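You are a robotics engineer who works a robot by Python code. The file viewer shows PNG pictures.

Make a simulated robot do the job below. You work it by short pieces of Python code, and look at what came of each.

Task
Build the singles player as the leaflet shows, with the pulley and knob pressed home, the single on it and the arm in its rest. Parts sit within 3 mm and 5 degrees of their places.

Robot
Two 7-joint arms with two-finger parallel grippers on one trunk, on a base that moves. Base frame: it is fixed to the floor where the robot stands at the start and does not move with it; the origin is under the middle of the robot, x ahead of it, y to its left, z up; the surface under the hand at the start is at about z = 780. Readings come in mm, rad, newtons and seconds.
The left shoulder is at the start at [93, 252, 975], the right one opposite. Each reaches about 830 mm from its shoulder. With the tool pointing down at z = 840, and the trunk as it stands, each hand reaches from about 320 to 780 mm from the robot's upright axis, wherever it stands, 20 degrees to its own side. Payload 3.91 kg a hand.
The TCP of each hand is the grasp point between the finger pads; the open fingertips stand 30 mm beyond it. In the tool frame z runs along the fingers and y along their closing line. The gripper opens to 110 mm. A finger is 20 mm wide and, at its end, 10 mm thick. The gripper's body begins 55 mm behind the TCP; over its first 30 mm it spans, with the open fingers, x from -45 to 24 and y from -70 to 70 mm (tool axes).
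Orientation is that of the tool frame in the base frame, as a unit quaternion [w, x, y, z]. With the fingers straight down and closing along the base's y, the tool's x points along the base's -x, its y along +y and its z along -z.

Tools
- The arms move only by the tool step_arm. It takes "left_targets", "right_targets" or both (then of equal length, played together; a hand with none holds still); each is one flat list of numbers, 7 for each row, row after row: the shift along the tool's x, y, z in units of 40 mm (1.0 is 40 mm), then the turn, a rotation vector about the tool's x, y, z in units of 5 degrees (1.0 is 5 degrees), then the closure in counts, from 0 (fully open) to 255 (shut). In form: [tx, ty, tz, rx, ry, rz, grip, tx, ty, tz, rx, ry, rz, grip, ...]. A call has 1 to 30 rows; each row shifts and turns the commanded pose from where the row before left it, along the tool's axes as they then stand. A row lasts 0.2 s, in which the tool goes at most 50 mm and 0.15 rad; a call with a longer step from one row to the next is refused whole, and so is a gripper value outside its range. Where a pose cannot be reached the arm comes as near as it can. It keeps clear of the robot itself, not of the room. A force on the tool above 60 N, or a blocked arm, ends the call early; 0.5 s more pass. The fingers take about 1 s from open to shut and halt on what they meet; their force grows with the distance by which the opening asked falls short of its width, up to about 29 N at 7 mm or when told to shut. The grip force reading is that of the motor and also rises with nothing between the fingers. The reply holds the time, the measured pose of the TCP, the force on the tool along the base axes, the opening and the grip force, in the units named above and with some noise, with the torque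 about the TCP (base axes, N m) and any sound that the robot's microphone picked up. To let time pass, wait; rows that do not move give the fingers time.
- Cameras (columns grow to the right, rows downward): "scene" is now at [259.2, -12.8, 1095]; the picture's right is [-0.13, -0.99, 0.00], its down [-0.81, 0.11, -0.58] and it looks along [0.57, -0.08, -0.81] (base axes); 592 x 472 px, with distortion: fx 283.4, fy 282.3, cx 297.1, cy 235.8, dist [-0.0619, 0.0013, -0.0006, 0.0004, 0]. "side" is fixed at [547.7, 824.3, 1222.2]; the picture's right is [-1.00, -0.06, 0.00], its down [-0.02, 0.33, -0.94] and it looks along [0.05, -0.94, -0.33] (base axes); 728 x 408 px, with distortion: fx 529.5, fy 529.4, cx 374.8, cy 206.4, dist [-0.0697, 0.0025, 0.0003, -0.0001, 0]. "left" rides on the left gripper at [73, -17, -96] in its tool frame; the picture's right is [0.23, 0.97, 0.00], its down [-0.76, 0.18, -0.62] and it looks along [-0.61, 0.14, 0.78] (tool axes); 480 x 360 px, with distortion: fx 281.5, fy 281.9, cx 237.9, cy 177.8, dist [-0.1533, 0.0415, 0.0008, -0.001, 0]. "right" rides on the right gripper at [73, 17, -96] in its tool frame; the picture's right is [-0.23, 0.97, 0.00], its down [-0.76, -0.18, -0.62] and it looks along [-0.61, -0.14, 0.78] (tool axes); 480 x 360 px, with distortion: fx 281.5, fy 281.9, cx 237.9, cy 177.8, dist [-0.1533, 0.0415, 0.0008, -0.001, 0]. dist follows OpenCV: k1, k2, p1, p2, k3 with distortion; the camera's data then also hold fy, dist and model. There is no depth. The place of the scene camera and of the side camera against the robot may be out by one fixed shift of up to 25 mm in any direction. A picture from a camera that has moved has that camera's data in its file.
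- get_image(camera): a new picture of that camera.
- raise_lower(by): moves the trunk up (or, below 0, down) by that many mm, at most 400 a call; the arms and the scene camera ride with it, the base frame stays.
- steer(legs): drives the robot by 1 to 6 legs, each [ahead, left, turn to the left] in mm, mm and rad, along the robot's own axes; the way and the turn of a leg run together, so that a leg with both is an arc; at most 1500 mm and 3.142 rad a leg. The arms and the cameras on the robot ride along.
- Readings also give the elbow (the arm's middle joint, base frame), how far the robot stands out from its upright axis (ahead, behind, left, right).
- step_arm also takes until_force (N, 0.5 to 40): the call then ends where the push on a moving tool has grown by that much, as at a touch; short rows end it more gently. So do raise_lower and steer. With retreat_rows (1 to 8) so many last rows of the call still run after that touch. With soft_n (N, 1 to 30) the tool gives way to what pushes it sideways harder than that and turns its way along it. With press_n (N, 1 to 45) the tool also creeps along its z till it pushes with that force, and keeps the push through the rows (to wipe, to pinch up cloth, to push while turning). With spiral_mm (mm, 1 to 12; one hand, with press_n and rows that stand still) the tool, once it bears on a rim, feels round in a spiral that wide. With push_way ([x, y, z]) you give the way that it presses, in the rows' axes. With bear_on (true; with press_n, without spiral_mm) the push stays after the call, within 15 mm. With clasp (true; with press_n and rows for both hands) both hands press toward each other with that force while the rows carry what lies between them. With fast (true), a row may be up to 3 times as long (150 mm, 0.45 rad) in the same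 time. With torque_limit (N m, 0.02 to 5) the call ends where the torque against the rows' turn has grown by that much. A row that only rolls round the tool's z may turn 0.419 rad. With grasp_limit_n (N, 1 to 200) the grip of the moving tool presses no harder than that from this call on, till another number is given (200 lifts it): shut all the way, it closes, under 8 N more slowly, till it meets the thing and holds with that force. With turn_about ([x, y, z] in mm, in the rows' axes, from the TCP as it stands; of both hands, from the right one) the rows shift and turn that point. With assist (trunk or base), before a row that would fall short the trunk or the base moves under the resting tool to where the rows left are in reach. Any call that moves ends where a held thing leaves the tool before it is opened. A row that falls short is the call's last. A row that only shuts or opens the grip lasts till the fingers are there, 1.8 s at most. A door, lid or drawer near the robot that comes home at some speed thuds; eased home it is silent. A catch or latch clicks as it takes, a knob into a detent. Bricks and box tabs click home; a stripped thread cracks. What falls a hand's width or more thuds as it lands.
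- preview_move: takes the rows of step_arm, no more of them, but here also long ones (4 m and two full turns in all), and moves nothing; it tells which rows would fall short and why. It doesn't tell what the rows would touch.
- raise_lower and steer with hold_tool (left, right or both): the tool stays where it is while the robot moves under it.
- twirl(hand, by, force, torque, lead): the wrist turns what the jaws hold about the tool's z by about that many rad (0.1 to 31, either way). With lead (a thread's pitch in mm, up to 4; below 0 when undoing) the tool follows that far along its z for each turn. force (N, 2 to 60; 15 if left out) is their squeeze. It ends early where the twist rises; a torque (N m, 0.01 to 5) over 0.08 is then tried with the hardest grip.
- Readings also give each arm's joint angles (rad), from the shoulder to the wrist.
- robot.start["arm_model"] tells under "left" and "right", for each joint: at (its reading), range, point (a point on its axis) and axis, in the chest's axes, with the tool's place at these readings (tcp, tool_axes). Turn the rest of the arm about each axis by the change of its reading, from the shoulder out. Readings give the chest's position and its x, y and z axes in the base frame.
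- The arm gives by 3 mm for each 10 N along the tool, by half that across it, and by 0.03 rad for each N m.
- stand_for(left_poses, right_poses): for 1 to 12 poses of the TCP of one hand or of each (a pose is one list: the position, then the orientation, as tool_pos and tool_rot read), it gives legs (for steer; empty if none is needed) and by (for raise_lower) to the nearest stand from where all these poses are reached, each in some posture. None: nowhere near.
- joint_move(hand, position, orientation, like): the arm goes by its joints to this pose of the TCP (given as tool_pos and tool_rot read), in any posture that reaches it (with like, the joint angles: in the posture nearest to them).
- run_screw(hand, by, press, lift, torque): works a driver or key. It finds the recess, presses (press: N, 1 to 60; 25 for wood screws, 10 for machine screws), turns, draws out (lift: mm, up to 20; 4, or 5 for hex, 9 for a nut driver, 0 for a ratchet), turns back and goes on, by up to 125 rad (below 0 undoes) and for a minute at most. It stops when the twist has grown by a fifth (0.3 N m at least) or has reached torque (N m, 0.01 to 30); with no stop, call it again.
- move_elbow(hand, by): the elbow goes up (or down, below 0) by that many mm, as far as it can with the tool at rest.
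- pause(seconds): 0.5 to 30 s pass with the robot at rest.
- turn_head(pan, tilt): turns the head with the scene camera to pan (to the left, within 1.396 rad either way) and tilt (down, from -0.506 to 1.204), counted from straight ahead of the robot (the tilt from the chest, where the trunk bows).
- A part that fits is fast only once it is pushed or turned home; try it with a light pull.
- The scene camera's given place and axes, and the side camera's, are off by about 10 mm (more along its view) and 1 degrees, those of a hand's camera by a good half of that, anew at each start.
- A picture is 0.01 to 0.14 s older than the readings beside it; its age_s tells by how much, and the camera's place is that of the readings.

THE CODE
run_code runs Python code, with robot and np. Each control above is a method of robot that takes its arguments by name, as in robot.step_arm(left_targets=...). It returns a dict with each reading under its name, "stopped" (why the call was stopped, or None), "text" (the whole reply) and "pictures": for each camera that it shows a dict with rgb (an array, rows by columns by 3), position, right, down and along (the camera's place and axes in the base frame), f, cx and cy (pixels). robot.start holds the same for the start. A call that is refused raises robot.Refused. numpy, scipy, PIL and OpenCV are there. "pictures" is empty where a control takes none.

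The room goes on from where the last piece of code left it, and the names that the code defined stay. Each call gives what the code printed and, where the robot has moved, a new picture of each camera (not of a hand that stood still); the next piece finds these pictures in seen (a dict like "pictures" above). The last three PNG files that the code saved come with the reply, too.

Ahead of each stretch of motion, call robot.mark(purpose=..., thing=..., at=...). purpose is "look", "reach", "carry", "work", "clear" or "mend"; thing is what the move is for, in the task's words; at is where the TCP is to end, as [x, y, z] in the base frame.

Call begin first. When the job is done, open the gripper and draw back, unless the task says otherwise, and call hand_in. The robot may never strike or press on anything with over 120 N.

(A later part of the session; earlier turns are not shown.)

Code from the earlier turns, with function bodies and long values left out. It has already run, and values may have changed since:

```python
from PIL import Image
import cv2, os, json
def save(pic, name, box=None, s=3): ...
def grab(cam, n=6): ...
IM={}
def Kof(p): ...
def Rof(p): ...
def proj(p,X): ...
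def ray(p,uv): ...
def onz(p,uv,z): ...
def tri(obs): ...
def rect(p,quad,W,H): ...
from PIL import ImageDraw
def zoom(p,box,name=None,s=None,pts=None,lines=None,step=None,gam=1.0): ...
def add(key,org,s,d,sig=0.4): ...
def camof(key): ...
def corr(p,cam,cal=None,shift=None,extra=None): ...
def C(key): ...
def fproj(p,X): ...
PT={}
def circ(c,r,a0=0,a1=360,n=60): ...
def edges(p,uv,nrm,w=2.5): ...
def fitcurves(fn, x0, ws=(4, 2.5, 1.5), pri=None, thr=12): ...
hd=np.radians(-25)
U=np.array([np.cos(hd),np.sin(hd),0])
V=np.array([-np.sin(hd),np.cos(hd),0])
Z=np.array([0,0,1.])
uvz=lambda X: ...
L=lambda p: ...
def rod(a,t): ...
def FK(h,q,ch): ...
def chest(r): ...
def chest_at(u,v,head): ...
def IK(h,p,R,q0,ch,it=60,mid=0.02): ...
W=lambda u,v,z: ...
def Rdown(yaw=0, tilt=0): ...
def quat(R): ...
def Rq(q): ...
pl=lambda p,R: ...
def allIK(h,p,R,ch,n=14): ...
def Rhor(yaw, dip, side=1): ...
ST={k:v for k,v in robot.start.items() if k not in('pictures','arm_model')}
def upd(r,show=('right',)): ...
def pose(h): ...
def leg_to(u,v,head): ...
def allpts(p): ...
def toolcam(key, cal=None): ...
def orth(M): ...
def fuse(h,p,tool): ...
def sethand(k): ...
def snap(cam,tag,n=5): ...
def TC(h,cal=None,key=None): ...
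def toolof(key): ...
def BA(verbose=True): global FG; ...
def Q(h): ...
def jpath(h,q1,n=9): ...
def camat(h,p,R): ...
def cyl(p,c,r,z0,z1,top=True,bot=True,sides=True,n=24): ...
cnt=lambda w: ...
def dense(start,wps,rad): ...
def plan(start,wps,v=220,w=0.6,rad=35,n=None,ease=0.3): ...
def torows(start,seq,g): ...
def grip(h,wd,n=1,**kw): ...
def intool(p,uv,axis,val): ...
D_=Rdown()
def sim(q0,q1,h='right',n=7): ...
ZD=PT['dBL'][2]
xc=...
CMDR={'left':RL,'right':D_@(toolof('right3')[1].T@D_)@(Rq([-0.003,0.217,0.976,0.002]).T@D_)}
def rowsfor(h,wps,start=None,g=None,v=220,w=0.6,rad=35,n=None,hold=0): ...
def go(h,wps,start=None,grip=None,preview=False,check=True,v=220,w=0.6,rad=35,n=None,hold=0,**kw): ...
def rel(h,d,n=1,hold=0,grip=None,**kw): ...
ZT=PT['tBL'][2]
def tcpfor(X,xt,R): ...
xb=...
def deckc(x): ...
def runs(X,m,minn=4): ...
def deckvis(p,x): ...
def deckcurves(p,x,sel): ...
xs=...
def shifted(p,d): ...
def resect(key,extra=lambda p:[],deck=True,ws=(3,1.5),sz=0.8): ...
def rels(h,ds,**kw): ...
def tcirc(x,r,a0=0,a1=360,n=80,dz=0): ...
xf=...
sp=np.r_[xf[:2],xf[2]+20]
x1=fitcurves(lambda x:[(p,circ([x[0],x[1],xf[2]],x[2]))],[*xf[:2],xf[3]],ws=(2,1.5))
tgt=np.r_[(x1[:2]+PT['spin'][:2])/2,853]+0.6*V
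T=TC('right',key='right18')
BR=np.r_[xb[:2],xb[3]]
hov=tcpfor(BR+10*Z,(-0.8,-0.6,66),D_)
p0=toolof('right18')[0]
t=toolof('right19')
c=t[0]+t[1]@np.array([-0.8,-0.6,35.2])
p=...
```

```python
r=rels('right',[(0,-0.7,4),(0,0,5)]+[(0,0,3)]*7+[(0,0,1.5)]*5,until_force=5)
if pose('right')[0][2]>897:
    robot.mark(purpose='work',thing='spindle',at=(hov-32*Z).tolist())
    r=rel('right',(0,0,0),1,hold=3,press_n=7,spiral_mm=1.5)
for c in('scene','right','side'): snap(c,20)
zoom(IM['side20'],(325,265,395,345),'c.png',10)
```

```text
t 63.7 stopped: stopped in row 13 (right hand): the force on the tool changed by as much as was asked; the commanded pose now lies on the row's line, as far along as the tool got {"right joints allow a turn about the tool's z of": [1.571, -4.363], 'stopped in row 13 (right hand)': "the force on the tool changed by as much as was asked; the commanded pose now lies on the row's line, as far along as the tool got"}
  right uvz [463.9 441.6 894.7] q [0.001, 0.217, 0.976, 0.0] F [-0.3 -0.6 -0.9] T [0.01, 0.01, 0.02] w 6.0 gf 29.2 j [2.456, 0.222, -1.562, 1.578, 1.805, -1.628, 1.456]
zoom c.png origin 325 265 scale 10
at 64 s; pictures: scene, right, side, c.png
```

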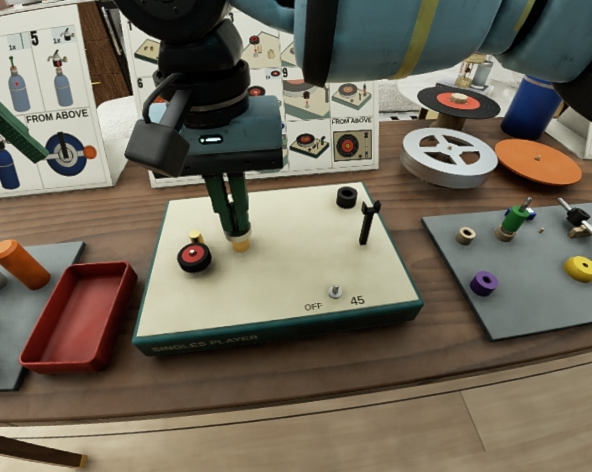

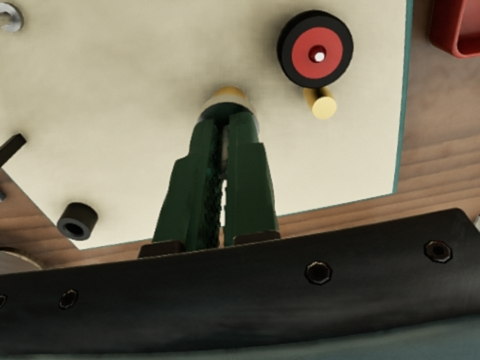

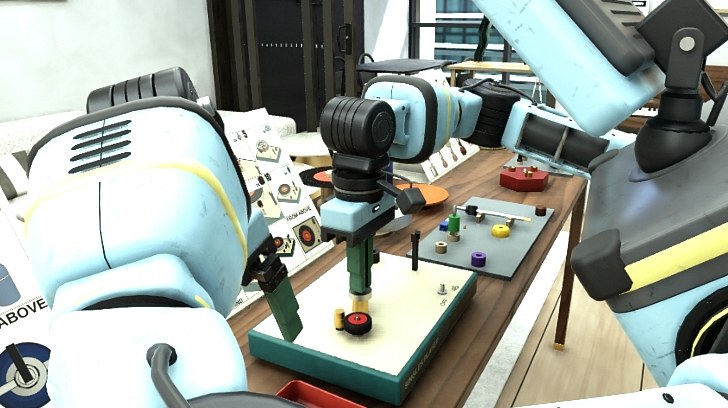

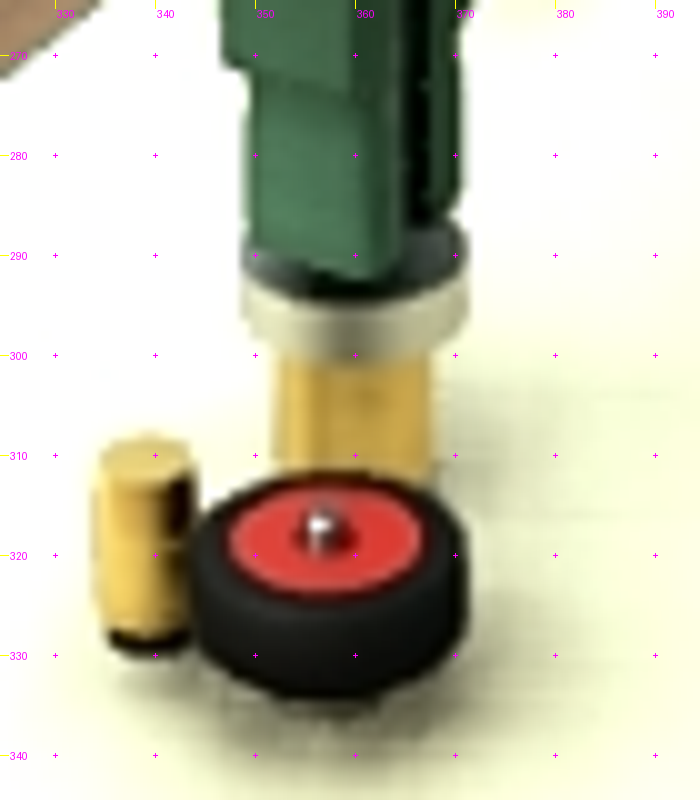

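```python
print(ST['chest position'],ST['trunk travel left (down, up)'],uvz(ST['left_tool_pos']))
ks=['scene0','scene1','right0','side0','left0','right2','scene2']
plat=fitcurves(lambda x:[(C(k),circ(x[:3],x[3])) for k in ks],[*PT['platpeg'][:2],834,80.5]); print(uvz(plat[:3]),uvz(PT['platpeg']))
pb=fitcurves(lambda x:sum([cyl(C(k),plat,plat[3],x[0],plat[2],top=False,sides=False) for k in ['scene0','side0','scene2','scene1']],[]),[803],ws=(4,2))
mat=fitcurves(lambda x:[(C(k),circ(x[:3],x[3])) for k in ['scene0','right0','side0','scene2']],[*PT['matpeg'][:2],807,78.5]); print(uvz(mat[:3]),uvz(PT['matpeg']))
def ortho(p,c,z,half=90,s=5):
    g=np.arange(-half,half,1/s); A,B=np.meshgrid(g,g)
    X=np.r_[c[:2],z]-B.reshape(-1,1)*U-A.reshape(-1,1)*V
    uv=fproj(p,X).reshape(len(g),len(g),2).astype(np.float32)
    im=Image.fromarray(cv2.remap(p['rgb'],uv[...,0],uv[...,1],cv2.INTER_CUBIC)); d=ImageDraw.Draw(im)
    for a in range(-half//10*10,half,10):
        for b in range(-half//10*10,half,10):
            X0,Y0=(a+half)*s,(b+half)*s; col=(255,0,0) if a==0 and b==0 else (0,200,255); d.line([(X0-3,Y0),(X0+3,Y0)],fill=col); d.line([(X0,Y0-3),(X0,Y0+3)],fill=col)
    return im
def hcat(ims,name):
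    o=Image.new('RGB',(sum(i.width for i in ims),max(i.height for i in ims))); x=0
    for i in ims: o.paste(i,(x,0)); x+=i.width
    o.save(name)
hcat([ortho(C('scene1'),plat,plat[2],s=4),ortho(C('right2'),plat,plat[2],s=4)],'a.png')
```

```text
[202.4, 350.9, 992.9] [-238.0, 276.0] [[469.6 664.7 960.6]]
fit [ 615.39 -196.06  833.54   80.42] n 388 mad 0.19
[[640.6  82.4 833.5]] [[639.7  82.8 839.5]]
fit [807.68] n 75 mad 0.17
fit [ 526.68 -367.34  806.37   78.26] n 233 mad 0.1
[[ 632.6 -110.3  806.4]] [[ 632.5 -110.3  814. ]]
at 64 s; pictures: a.png
```

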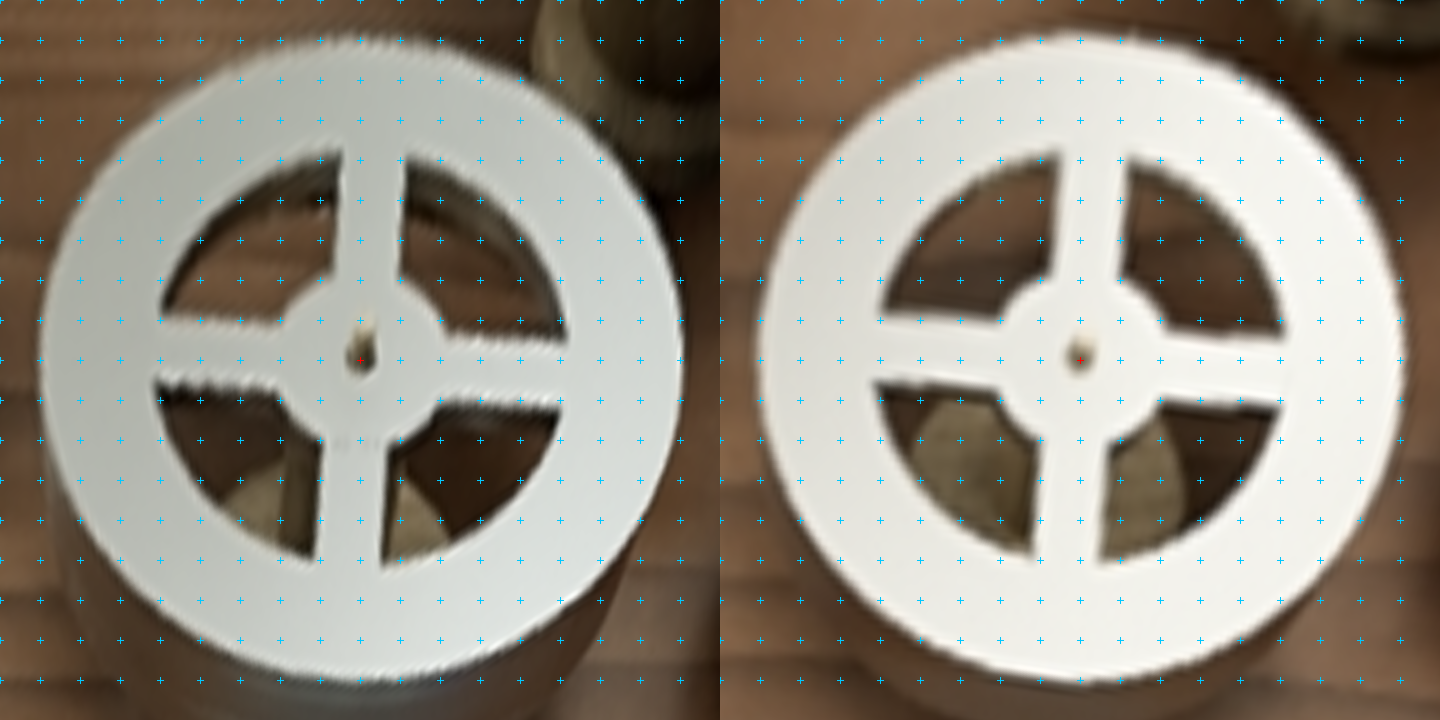

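```python
robot.mark(purpose='clear',thing='spindle',at=W(463,442,960).tolist())
r=grip('right',22)
RP=Rdown(-48.3); gp=tcpfor(plat[:3],(0,-0.6,18),RP)
robot.mark(purpose='reach',thing='platter',at=gp.tolist())
p0=toolof('right20')[0]
r=go('right',[(np.r_[p0[:2],975],D_),(np.r_[gp[:2],950],RP),(gp+35*Z,RP)],start=p0,rad=45,grip=62)
for c in('scene','right','side','left'): snap(c,21)
p=C('right21'); x1=fitcurves(lambda x:[(p,circ([x[0],x[1],plat[2]],plat[3],hd*57.3-48.3+120,hd*57.3-48.3+240))],plat[:2],ws=(3,1.5)); print(uvz([*x1,plat[2]]))
zoom(p,(0,0,480,270),'a.png',3,lines=[fproj(p,circ(plat[:3],r_)) for r_ in(plat[3],52,22,4)])
ortho(p,plat,plat[2],half=60,s=7).save('b.png')
print(uvz(toolof('right21')[0]))
```

```text
t 64.2 stopped: None {'left_mean force': [-0.5, 0.57, -0.11], 'right_mean force': [0.08, 0.01, 0.26], "right joints allow a turn about the tool's z of": [1.571, -4.363]}
  right uvz [463.9 441.6 894.7] q [0.001, 0.217, 0.976, 0.0] F [-0.1 -0.7  0.8] T [0.01, 0.03, 0.02] w 21.9 gf 0.1 j [2.456, 0.222, -1.562, 1.58, 1.805, -1.628, 1.456]
t 67.6 stopped: None {"right joints allow a turn about the tool's z of": [1.745, -4.189]}
  right uvz [639.9  82.1 884.7] q [0.002, 0.599, 0.801, 0.002] F [ 0.6  0.4 -0.4] T [0.0, -0.05, 0.0] w 62.2 gf 0.0 j [2.431, 0.738, -1.663, 1.093, 1.689, -1.688, 1.292]
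fit [ 615.15 -196.68] n 18 mad 0.08
[[640.6  81.7 833.5]]
zoom a.png origin 0 0 scale 3
[[640.1  82.5 884.5]]
at 68 s; pictures: scene, right, side, a.png, b.png
```

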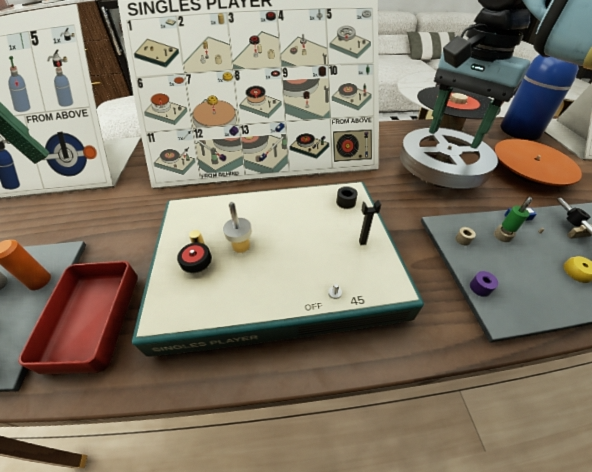

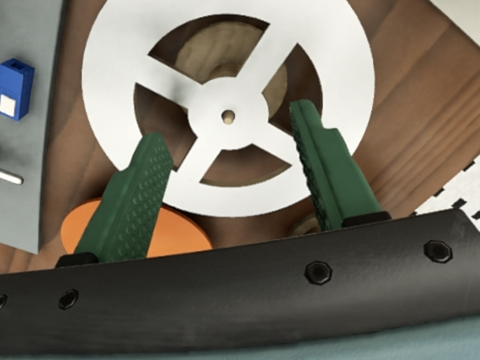

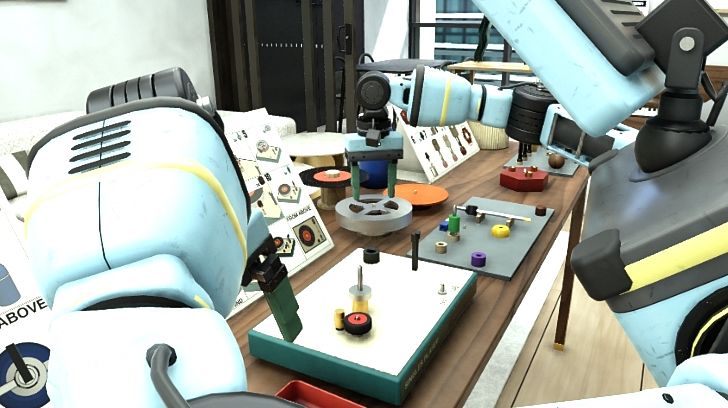

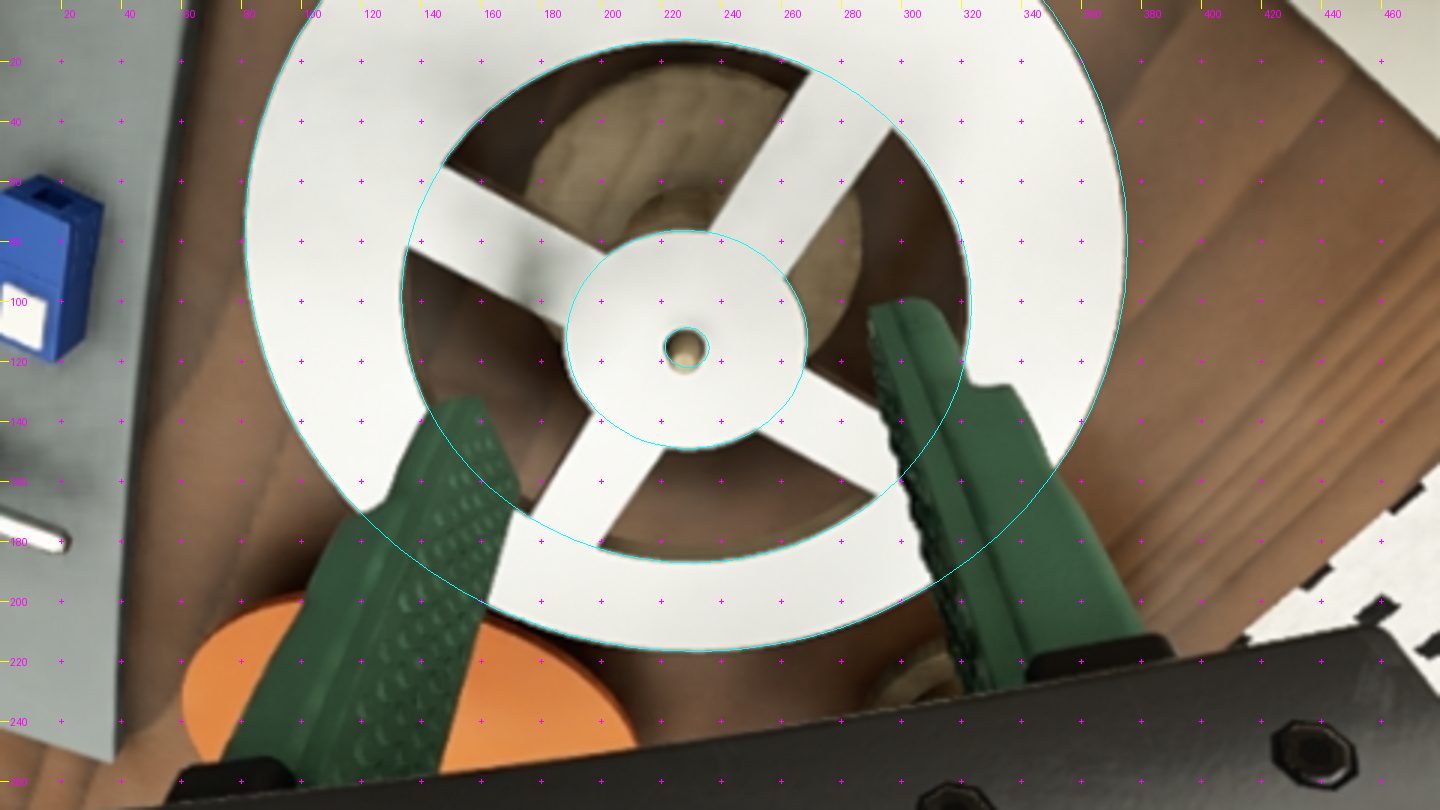

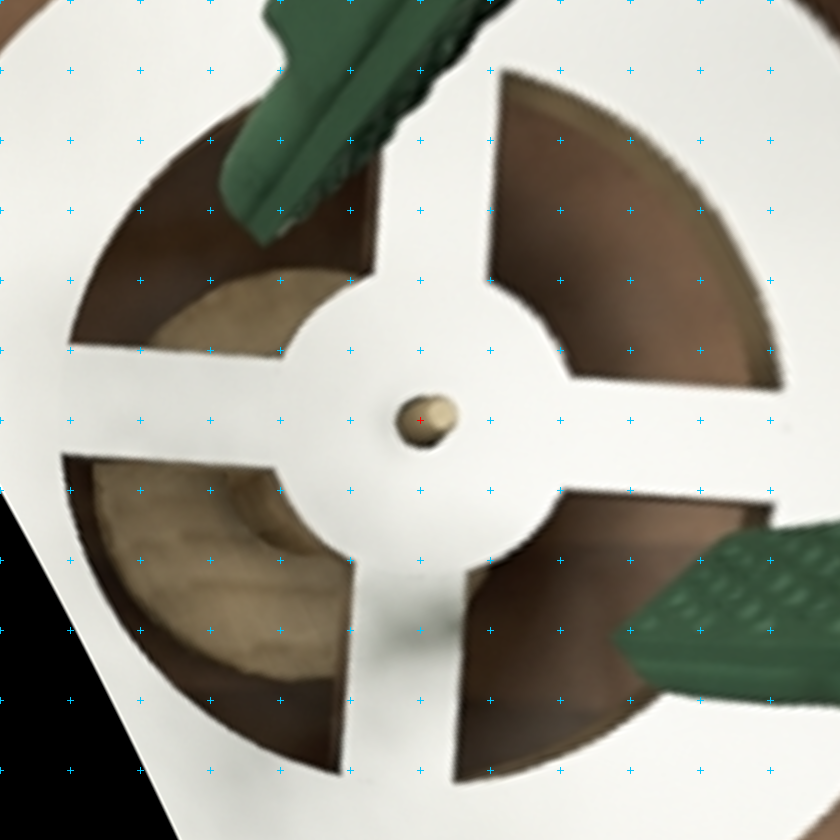

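```python
t=toolof('right21'); RP=Rdown(-48.7); gp=tcpfor(W(640.4,81.8,833.5),(0,-0.6,18),RP)
robot.mark(purpose='reach',thing='platter',at=gp.tolist())
r=go('right',[(gp,RP)],start=t[0],v=90)
r=grip('right',0)
snap('right',22); T=TC('right',key='right22'); t=toolof('right22'); print(uvz(t[0]))
def platcur(x): return [tcirc(x,80.4,52,88,20),tcirc(x,80.4,-95,-55,20),tcirc(x,51.8,-32,32,25),tcirc(x,51.8,165,195,15),tcirc(x,22,-20,20,12),tcirc(x,22,162,198,12)]
xP=fitcurves(lambda x:[(T,c) for c in platcur(x)],[0,-0.6,18,0,0],ws=(5,3,1.5))
zoom(T,(0,0,480,270),'a.png',3,lines=[fproj(T,c) for c in platcur(xP)])
resect('scene21'); resect('left21')
xf2=fitcurves(lambda x:[(C(k),circ(x[:3],16.1)) for k in ['scene21','side21','left21']],[*BR[:2],860],ws=(2,1.5)); print(uvz(xf2))
ims=[]
for k,box in(('scene21',(210,190,265,260)),('side21',(335,255,390,325)),('left21',(170,170,225,240))):
    p=C(k); ims.append(zoom(p,box,None,9,lines=[fproj(p,o) for _,o in cyl(p,BR,16,xf2[2]-9,xf2[2])+cyl(p,BR,3.5,xf2[2],xf2[2]+35.5)]))
hcat(ims,'b.png')
```

```text
t 68.8 stopped: None {"right joints allow a turn about the tool's z of": [1.745, -4.189]}
  right uvz [640.3  82.2 853. ] q [0.001, 0.599, 0.801, 0.002] F [-0.2  0.4 -0.8] T [-0.02, -0.01, -0.04] w 62.2 gf 0.0 j [2.374, 0.752, -1.66, 1.119, 1.669, -1.635, 1.3]
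t 69.9 stopped: None {'left_mean force': [-0.06, 0.16, 0.22], 'right_mean force': [0.0, 0.19, -0.01], "right joints allow a turn about the tool's z of": [1.745, -4.189]}
  right uvz [640.3  82.4 854. ] q [0.001, 0.601, 0.799, 0.001] F [-0.3 -0.3  0.4] T [-0.01, -0.01, 0.01] w 43.1 gf 28.6 j [2.374, 0.752, -1.66, 1.119, 1.669, -1.639, 1.309]
[[640.5  82.4 854. ]]
fit [ 0.04 -0.36 19.67  0.14 -0.26] n 102 mad 0.1
zoom a.png origin 0 0 scale 3
[(1, 18), (1, 46), (2, 70), (3, 70)]
fit [-0.08 -0.02  0.14] n 234 mad 0.1
shift uvz [[-0.1 -0.1  0.1]]
[(0, 38), (2, 10), (2, 8), (2, 7), (3, 67)]
fit [-0.23 -1.02 -0.69] n 159 mad 0.1
shift uvz [[ 0.2 -1.  -0.7]]
fit [606.49 204.26 858.94] n 163 mad 0.28
[[463.3 441.4 858.9]]
zoom None origin 210 190 scale 9
zoom None origin 335 255 scale 9
zoom None origin 170 170 scale 9
at 70 s; pictures: scene, right, side, a.png, b.png
```

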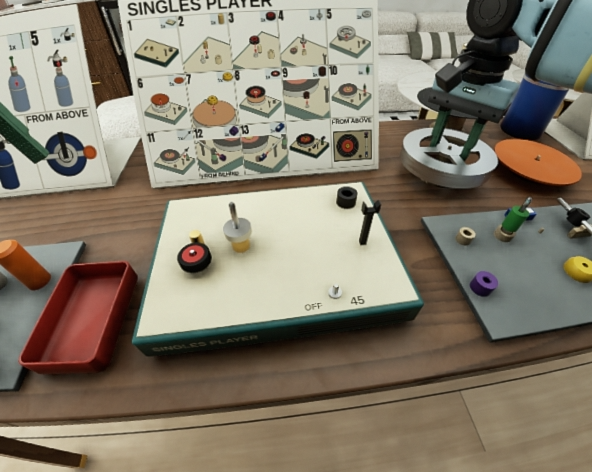

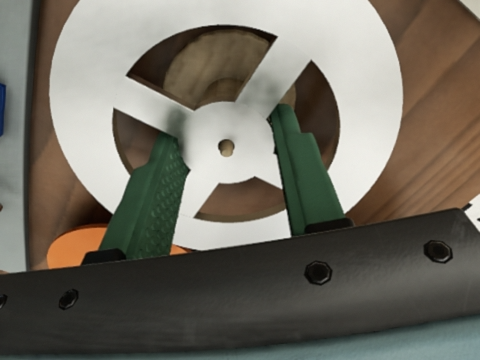

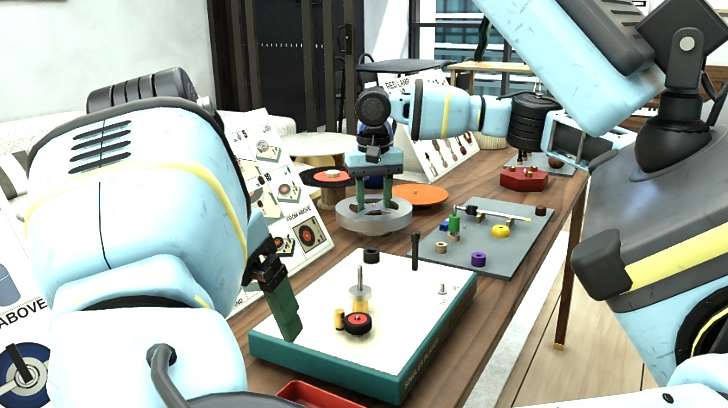

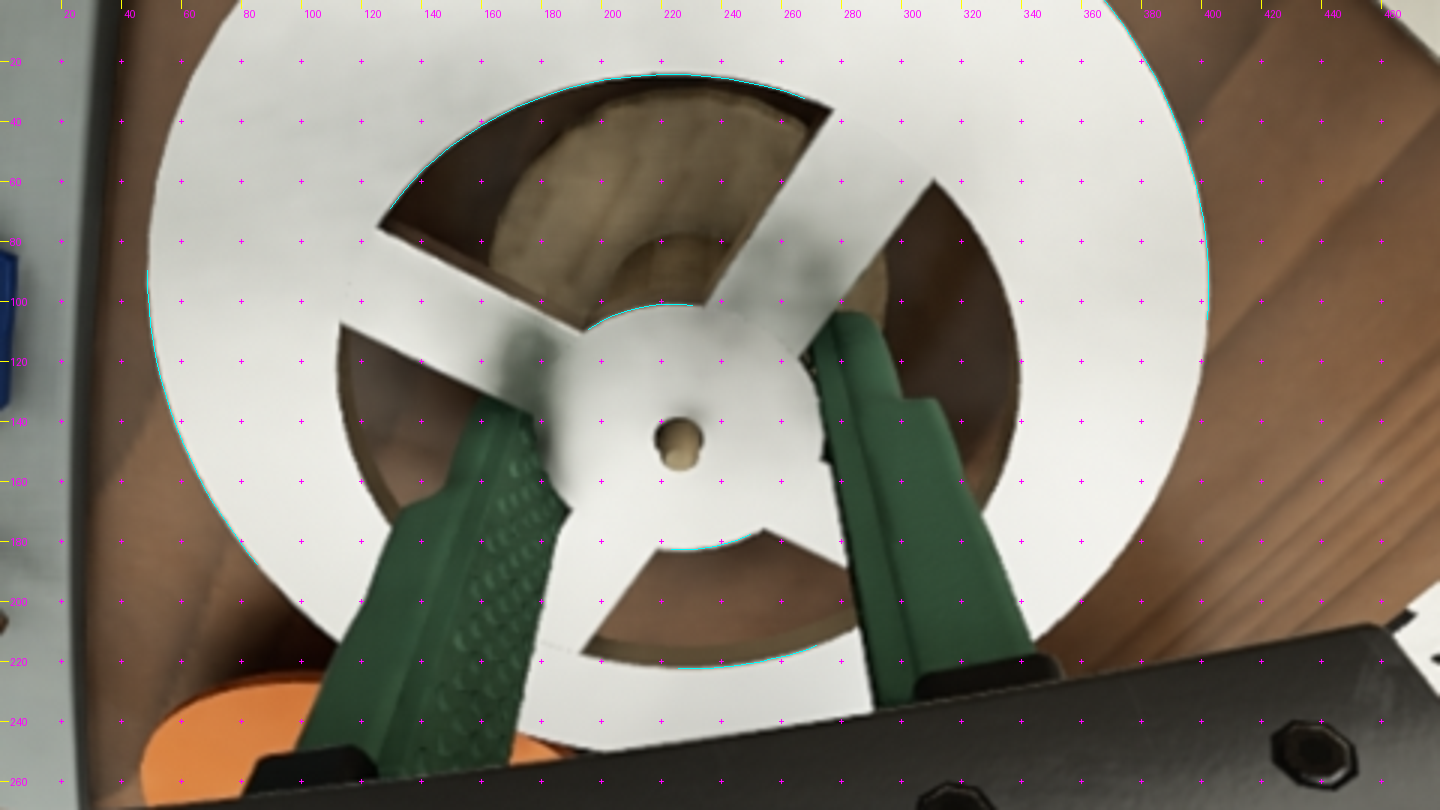

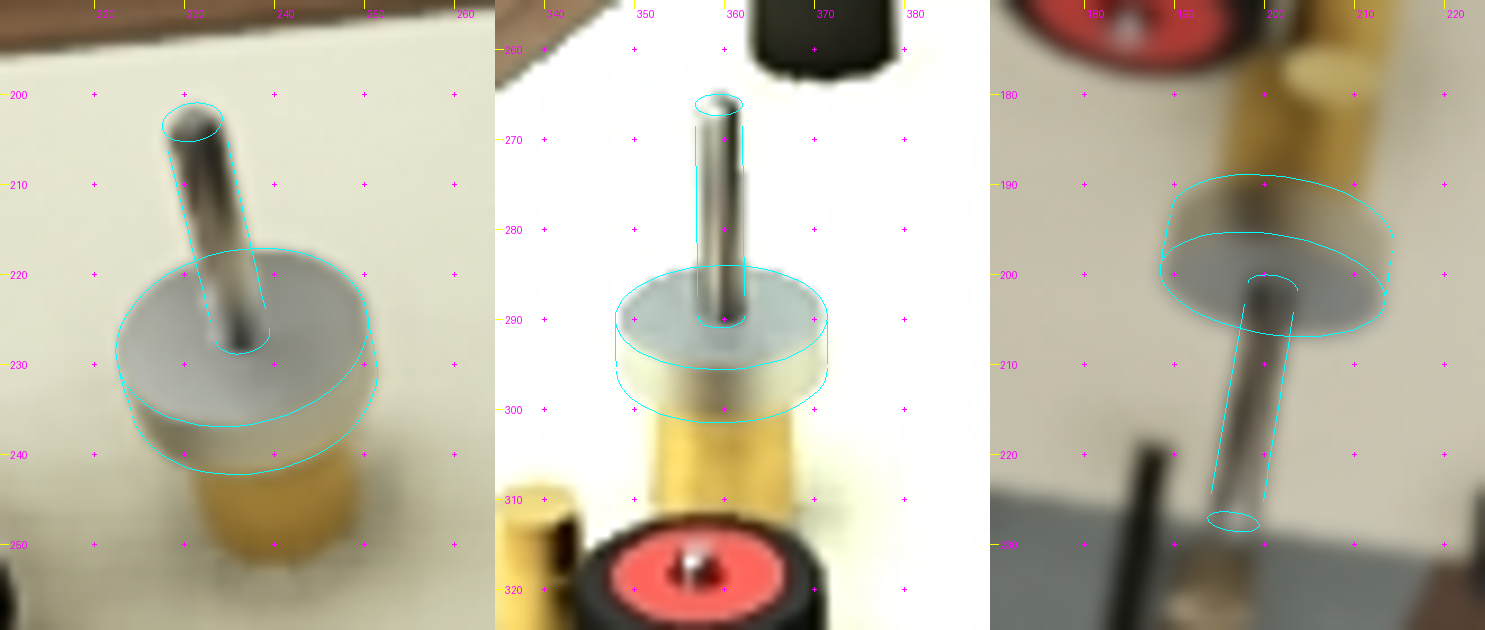

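```python
SP=W(463.2,441.3,894.5)
hov=tcpfor(SP+6*Z,(0,-0.4,25.5),RP); print(uvz(hov))
robot.mark(purpose='carry',thing='platter',at=(hov-41*Z).tolist())
p0=toolof('right22')[0]-0.5*Z
r=go('right',[(np.r_[p0[:2],970],RP),(np.r_[hov[:2],972],RP),(hov,RP)],start=p0,rad=45,v=170,hold=2)
for c in('scene','right','left','side'): snap(c,23)
T=TC('right',key='right23'); xP=fitcurves(lambda x:[(T,c) for c in platcur(x)],xP,ws=(5,3,1.5))
t=toolof('right23'); print(uvz(t[0]),uvz(t[0]+t[1]@xP[:3]))
p=C('right23')
zoom(T,(0,0,480,270),'a.png',3,lines=[fproj(T,c) for c in platcur(xP)]+[fproj(p,o) for _,o in cyl(p,BR,16,850,859)])
resect('scene23'); resect('left23')
```

```text
[[463.5 441.6 926. ]]
t 74.2 stopped: None {'left_mean force': [0.26, -0.17, -0.06], 'right_mean force': [0.32, 0.19, -2.84], "right joints allow a turn about the tool's z of": [0.873, -5.236]}
  right uvz [464.5 443.2 925.6] q [0.001, 0.602, 0.799, 0.002] F [-0.1  0.2 -2.3] T [0.04, -0.02, -0.01] w 43.1 gf 28.6 j [2.527, 0.213, -1.566, 1.534, 1.874, -1.649, 2.279]
fit [-0.02 -0.45 19.69  0.07 -0.3 ] n 95 mad 0.12
[[464.6 442.7 925.5]] [[464.4 442.5 905.8]]
zoom a.png origin 0 0 scale 3
[(0, 9), (0, 6), (1, 16), (1, 46), (2, 70), (3, 41), (3, 23)]
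fit [-0.23 -0.09  0.24] n 206 mad 0.1
shift uvz [[-0.2 -0.2  0.2]]
[(0, 32), (2, 5), (3, 67)]
fit [-0.42 -0.61  0.01] n 134 mad 0.1
shift uvz [[-0.1 -0.7  0. ]]
at 74 s; pictures: scene, right, side, a.png
```

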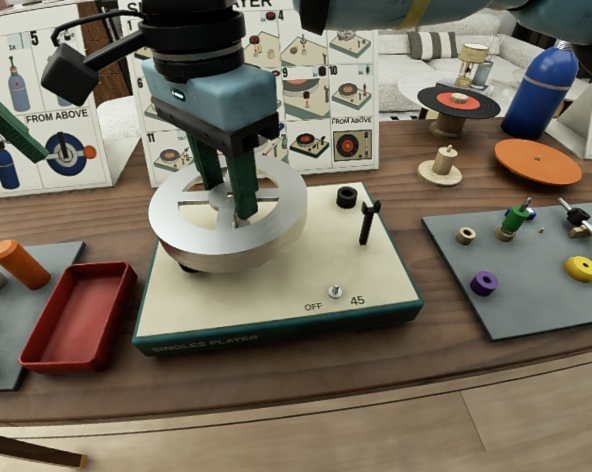

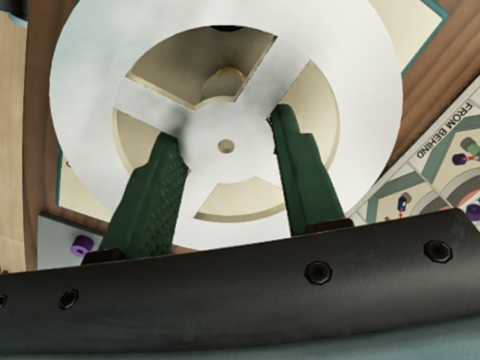

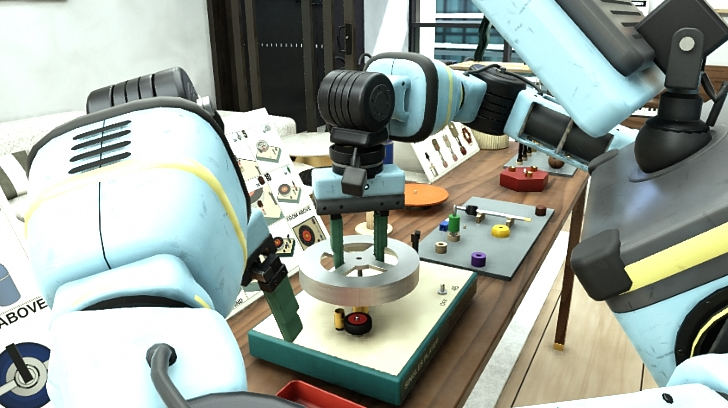

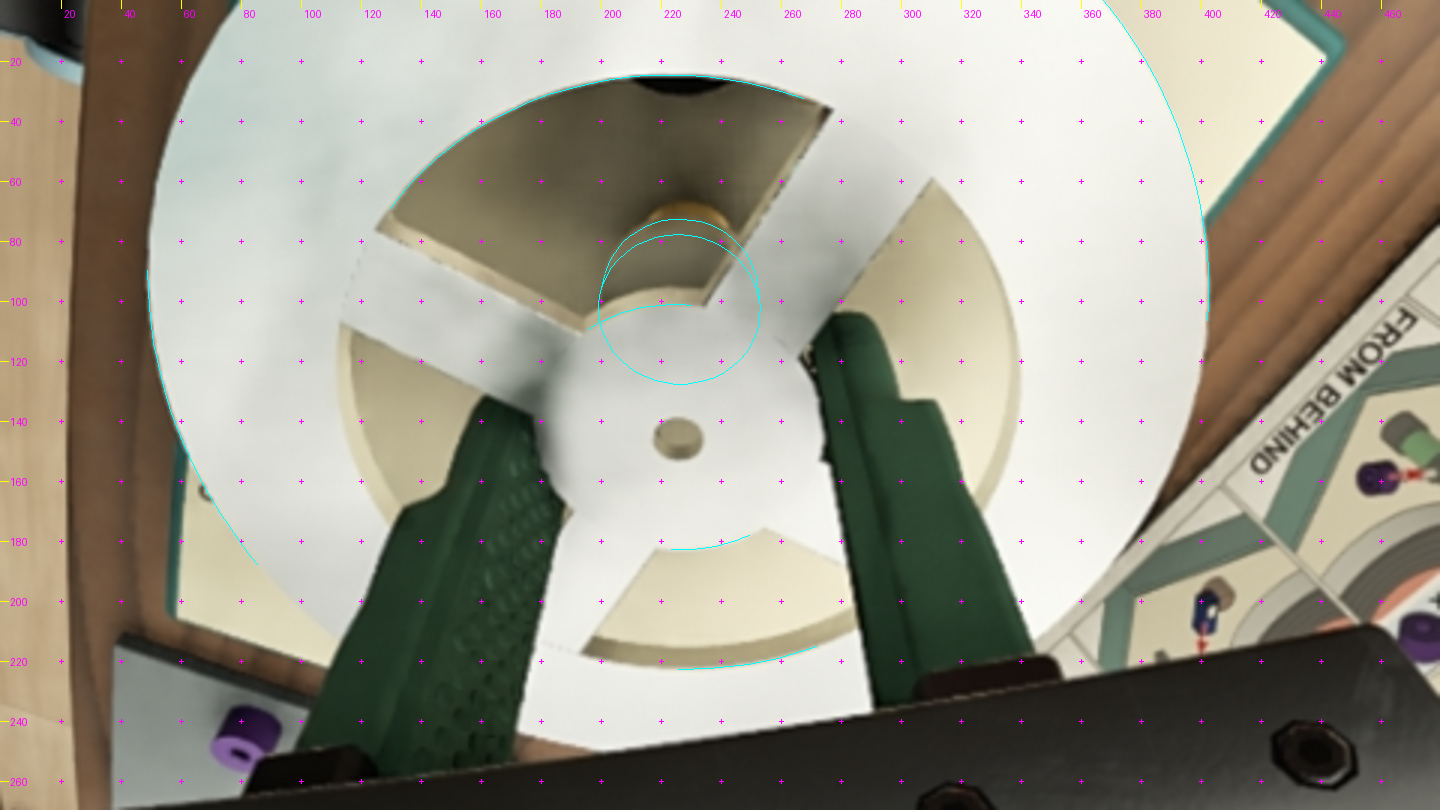

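```python
resect('right23',lambda p:cyl(p,xb,xb[2],ZD,xb[3],top=False,sides=False)); t=toolof('right23'); c=t[0]+t[1]@xP[:3]; print(uvz(t[0]),'centre by hand cam',uvz(c))
ps=[C('scene23'),C('side23')]
cur=lambda x:[(ps[0],circ(x,80.4,45,300)),(ps[1],circ(x,80.4,-30,230))]
x2=fitcurves(cur,c,ws=(2,1.5)); print('centre by scene+side',uvz(x2),'spindle',uvz(SP))
zoom(ps[0],(140,150,320,285),'a.png',6,lines=[fproj(ps[0],cur(x2)[0][1])])
zoom(ps[1],(290,230,430,320),'b.png',7,lines=[fproj(ps[1],cur(x2)[1][1])])
im=Image.fromarray(IM['right23']['rgb']).crop((340,90,480,240)).resize((980,1050),Image.BICUBIC).rotate(135); im.save('c.png')
```

```text
[(0, 9), (2, 19), (2, 21), (3, 7)]
fit [-0.55 -1.05  0.75] n 82 mad 0.16
shift uvz [[-0.1 -1.2  0.7]]
[[464.6 441.6 926.2]] centre by hand cam [[464.3 441.3 906.5]]
fit [607.71 203.76 906.33] n 108 mad 0.18
centre by scene+side [[464.7 441.5 906.3]] spindle [[463.2 441.3 894.5]]
zoom a.png origin 140 150 scale 6
zoom b.png origin 290 230 scale 7
at 74 s; pictures: a.png, b.png, c.png
```

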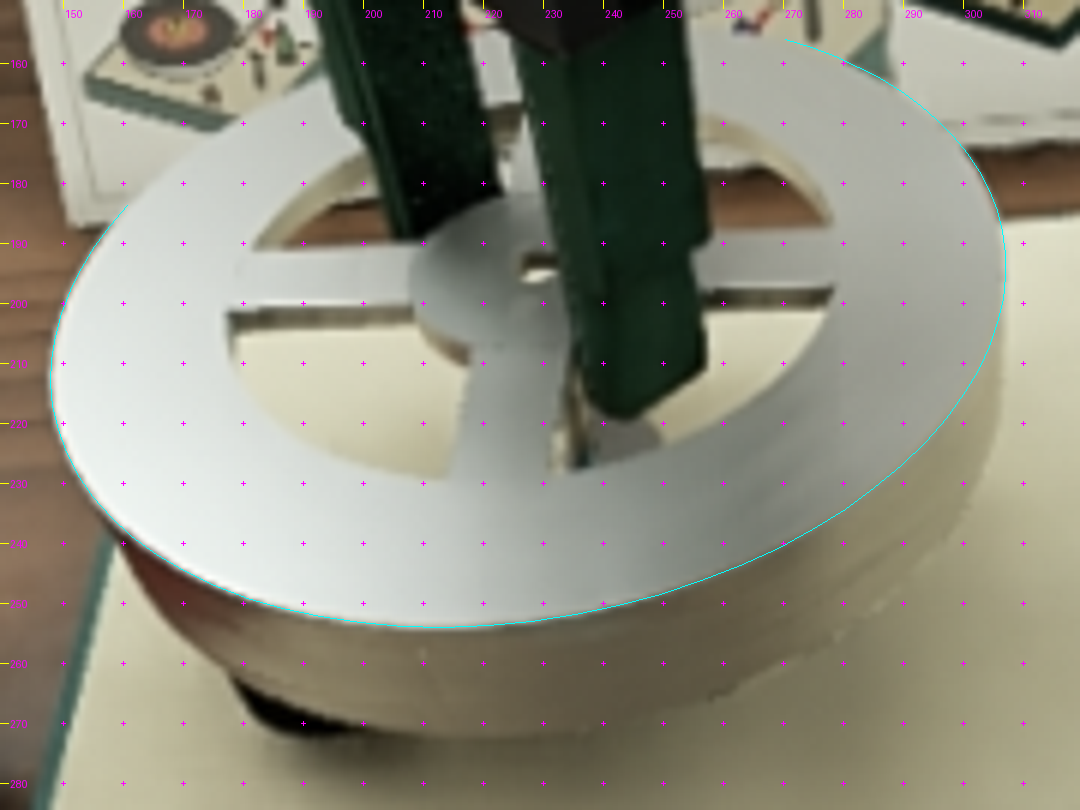

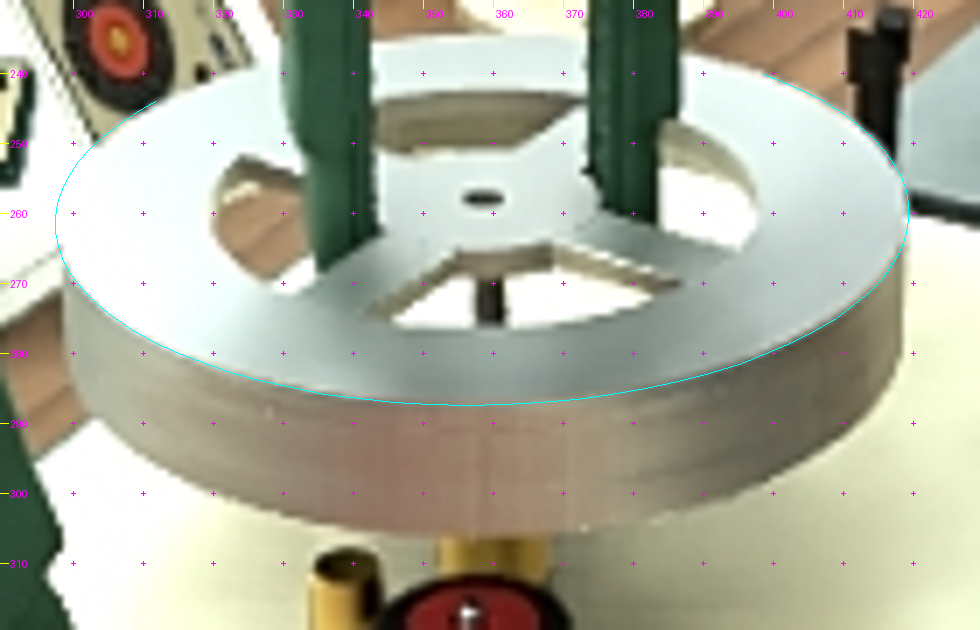

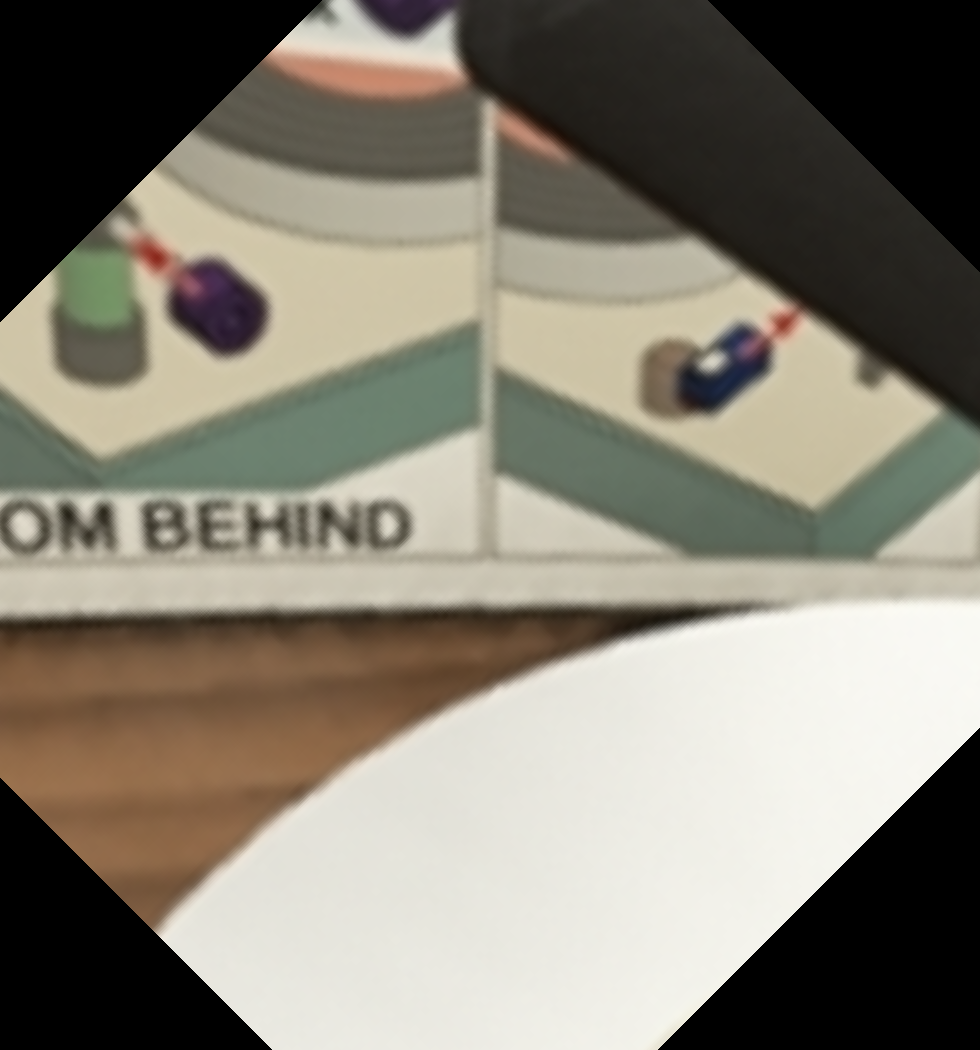

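```python
def wt(h,du,dv,dz): return CMDR[h].T@W(du,dv,dz)
r=rels('right',[wt('right',-1.35,-0.1,-2),(0,0,2.5),(0,0,2),(0,0,2),(0,0,2.5)]+[(0,0,4)]*7+[(0,0,1.5)]*5,until_force=5)
print(pose('right')[0][2])
if pose('right')[0][2]>914:
    robot.mark(purpose='work',thing='platter',at=(hov-41*Z).tolist())
    r=rel('right',(0,0,0),1,hold=3,press_n=6,spiral_mm=2)
for c in('scene','right','side'): snap(c,24)
T=TC('right',key='right24'); xP2=fitcurves(lambda x:[(T,c) for c in platcur(x)],xP,ws=(5,3,1.5))
zoom(IM['side24'],(290,240,430,350),'b.png',7)
```

```text
t 78.0 stopped: stopped in row 16 (right hand): the force on the tool changed by as much as was asked; the commanded pose now lies on the row's line, as far along as the tool got {"right joints allow a turn about the tool's z of": [0.698, -5.236], 'stopped in row 16 (right hand)': "the force on the tool changed by as much as was asked; the commanded pose now lies on the row's line, as far along as the tool got"}
  right uvz [464.1 441.  883.8] q [0.001, 0.602, 0.799, 0.001] F [ 0.6 -0.3 -2.1] T [-0.04, 0.0, 0.03] w 43.1 gf 29.0 j [2.477, 0.223, -1.616, 1.587, 1.826, -1.578, 2.304]
883.8
fit [-0.04 -0.4  19.73  0.07 -0.35] n 91 mad 0.2
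zoom b.png origin 290 240 scale 7
at 78 s; pictures: scene, right, side, b.png
```

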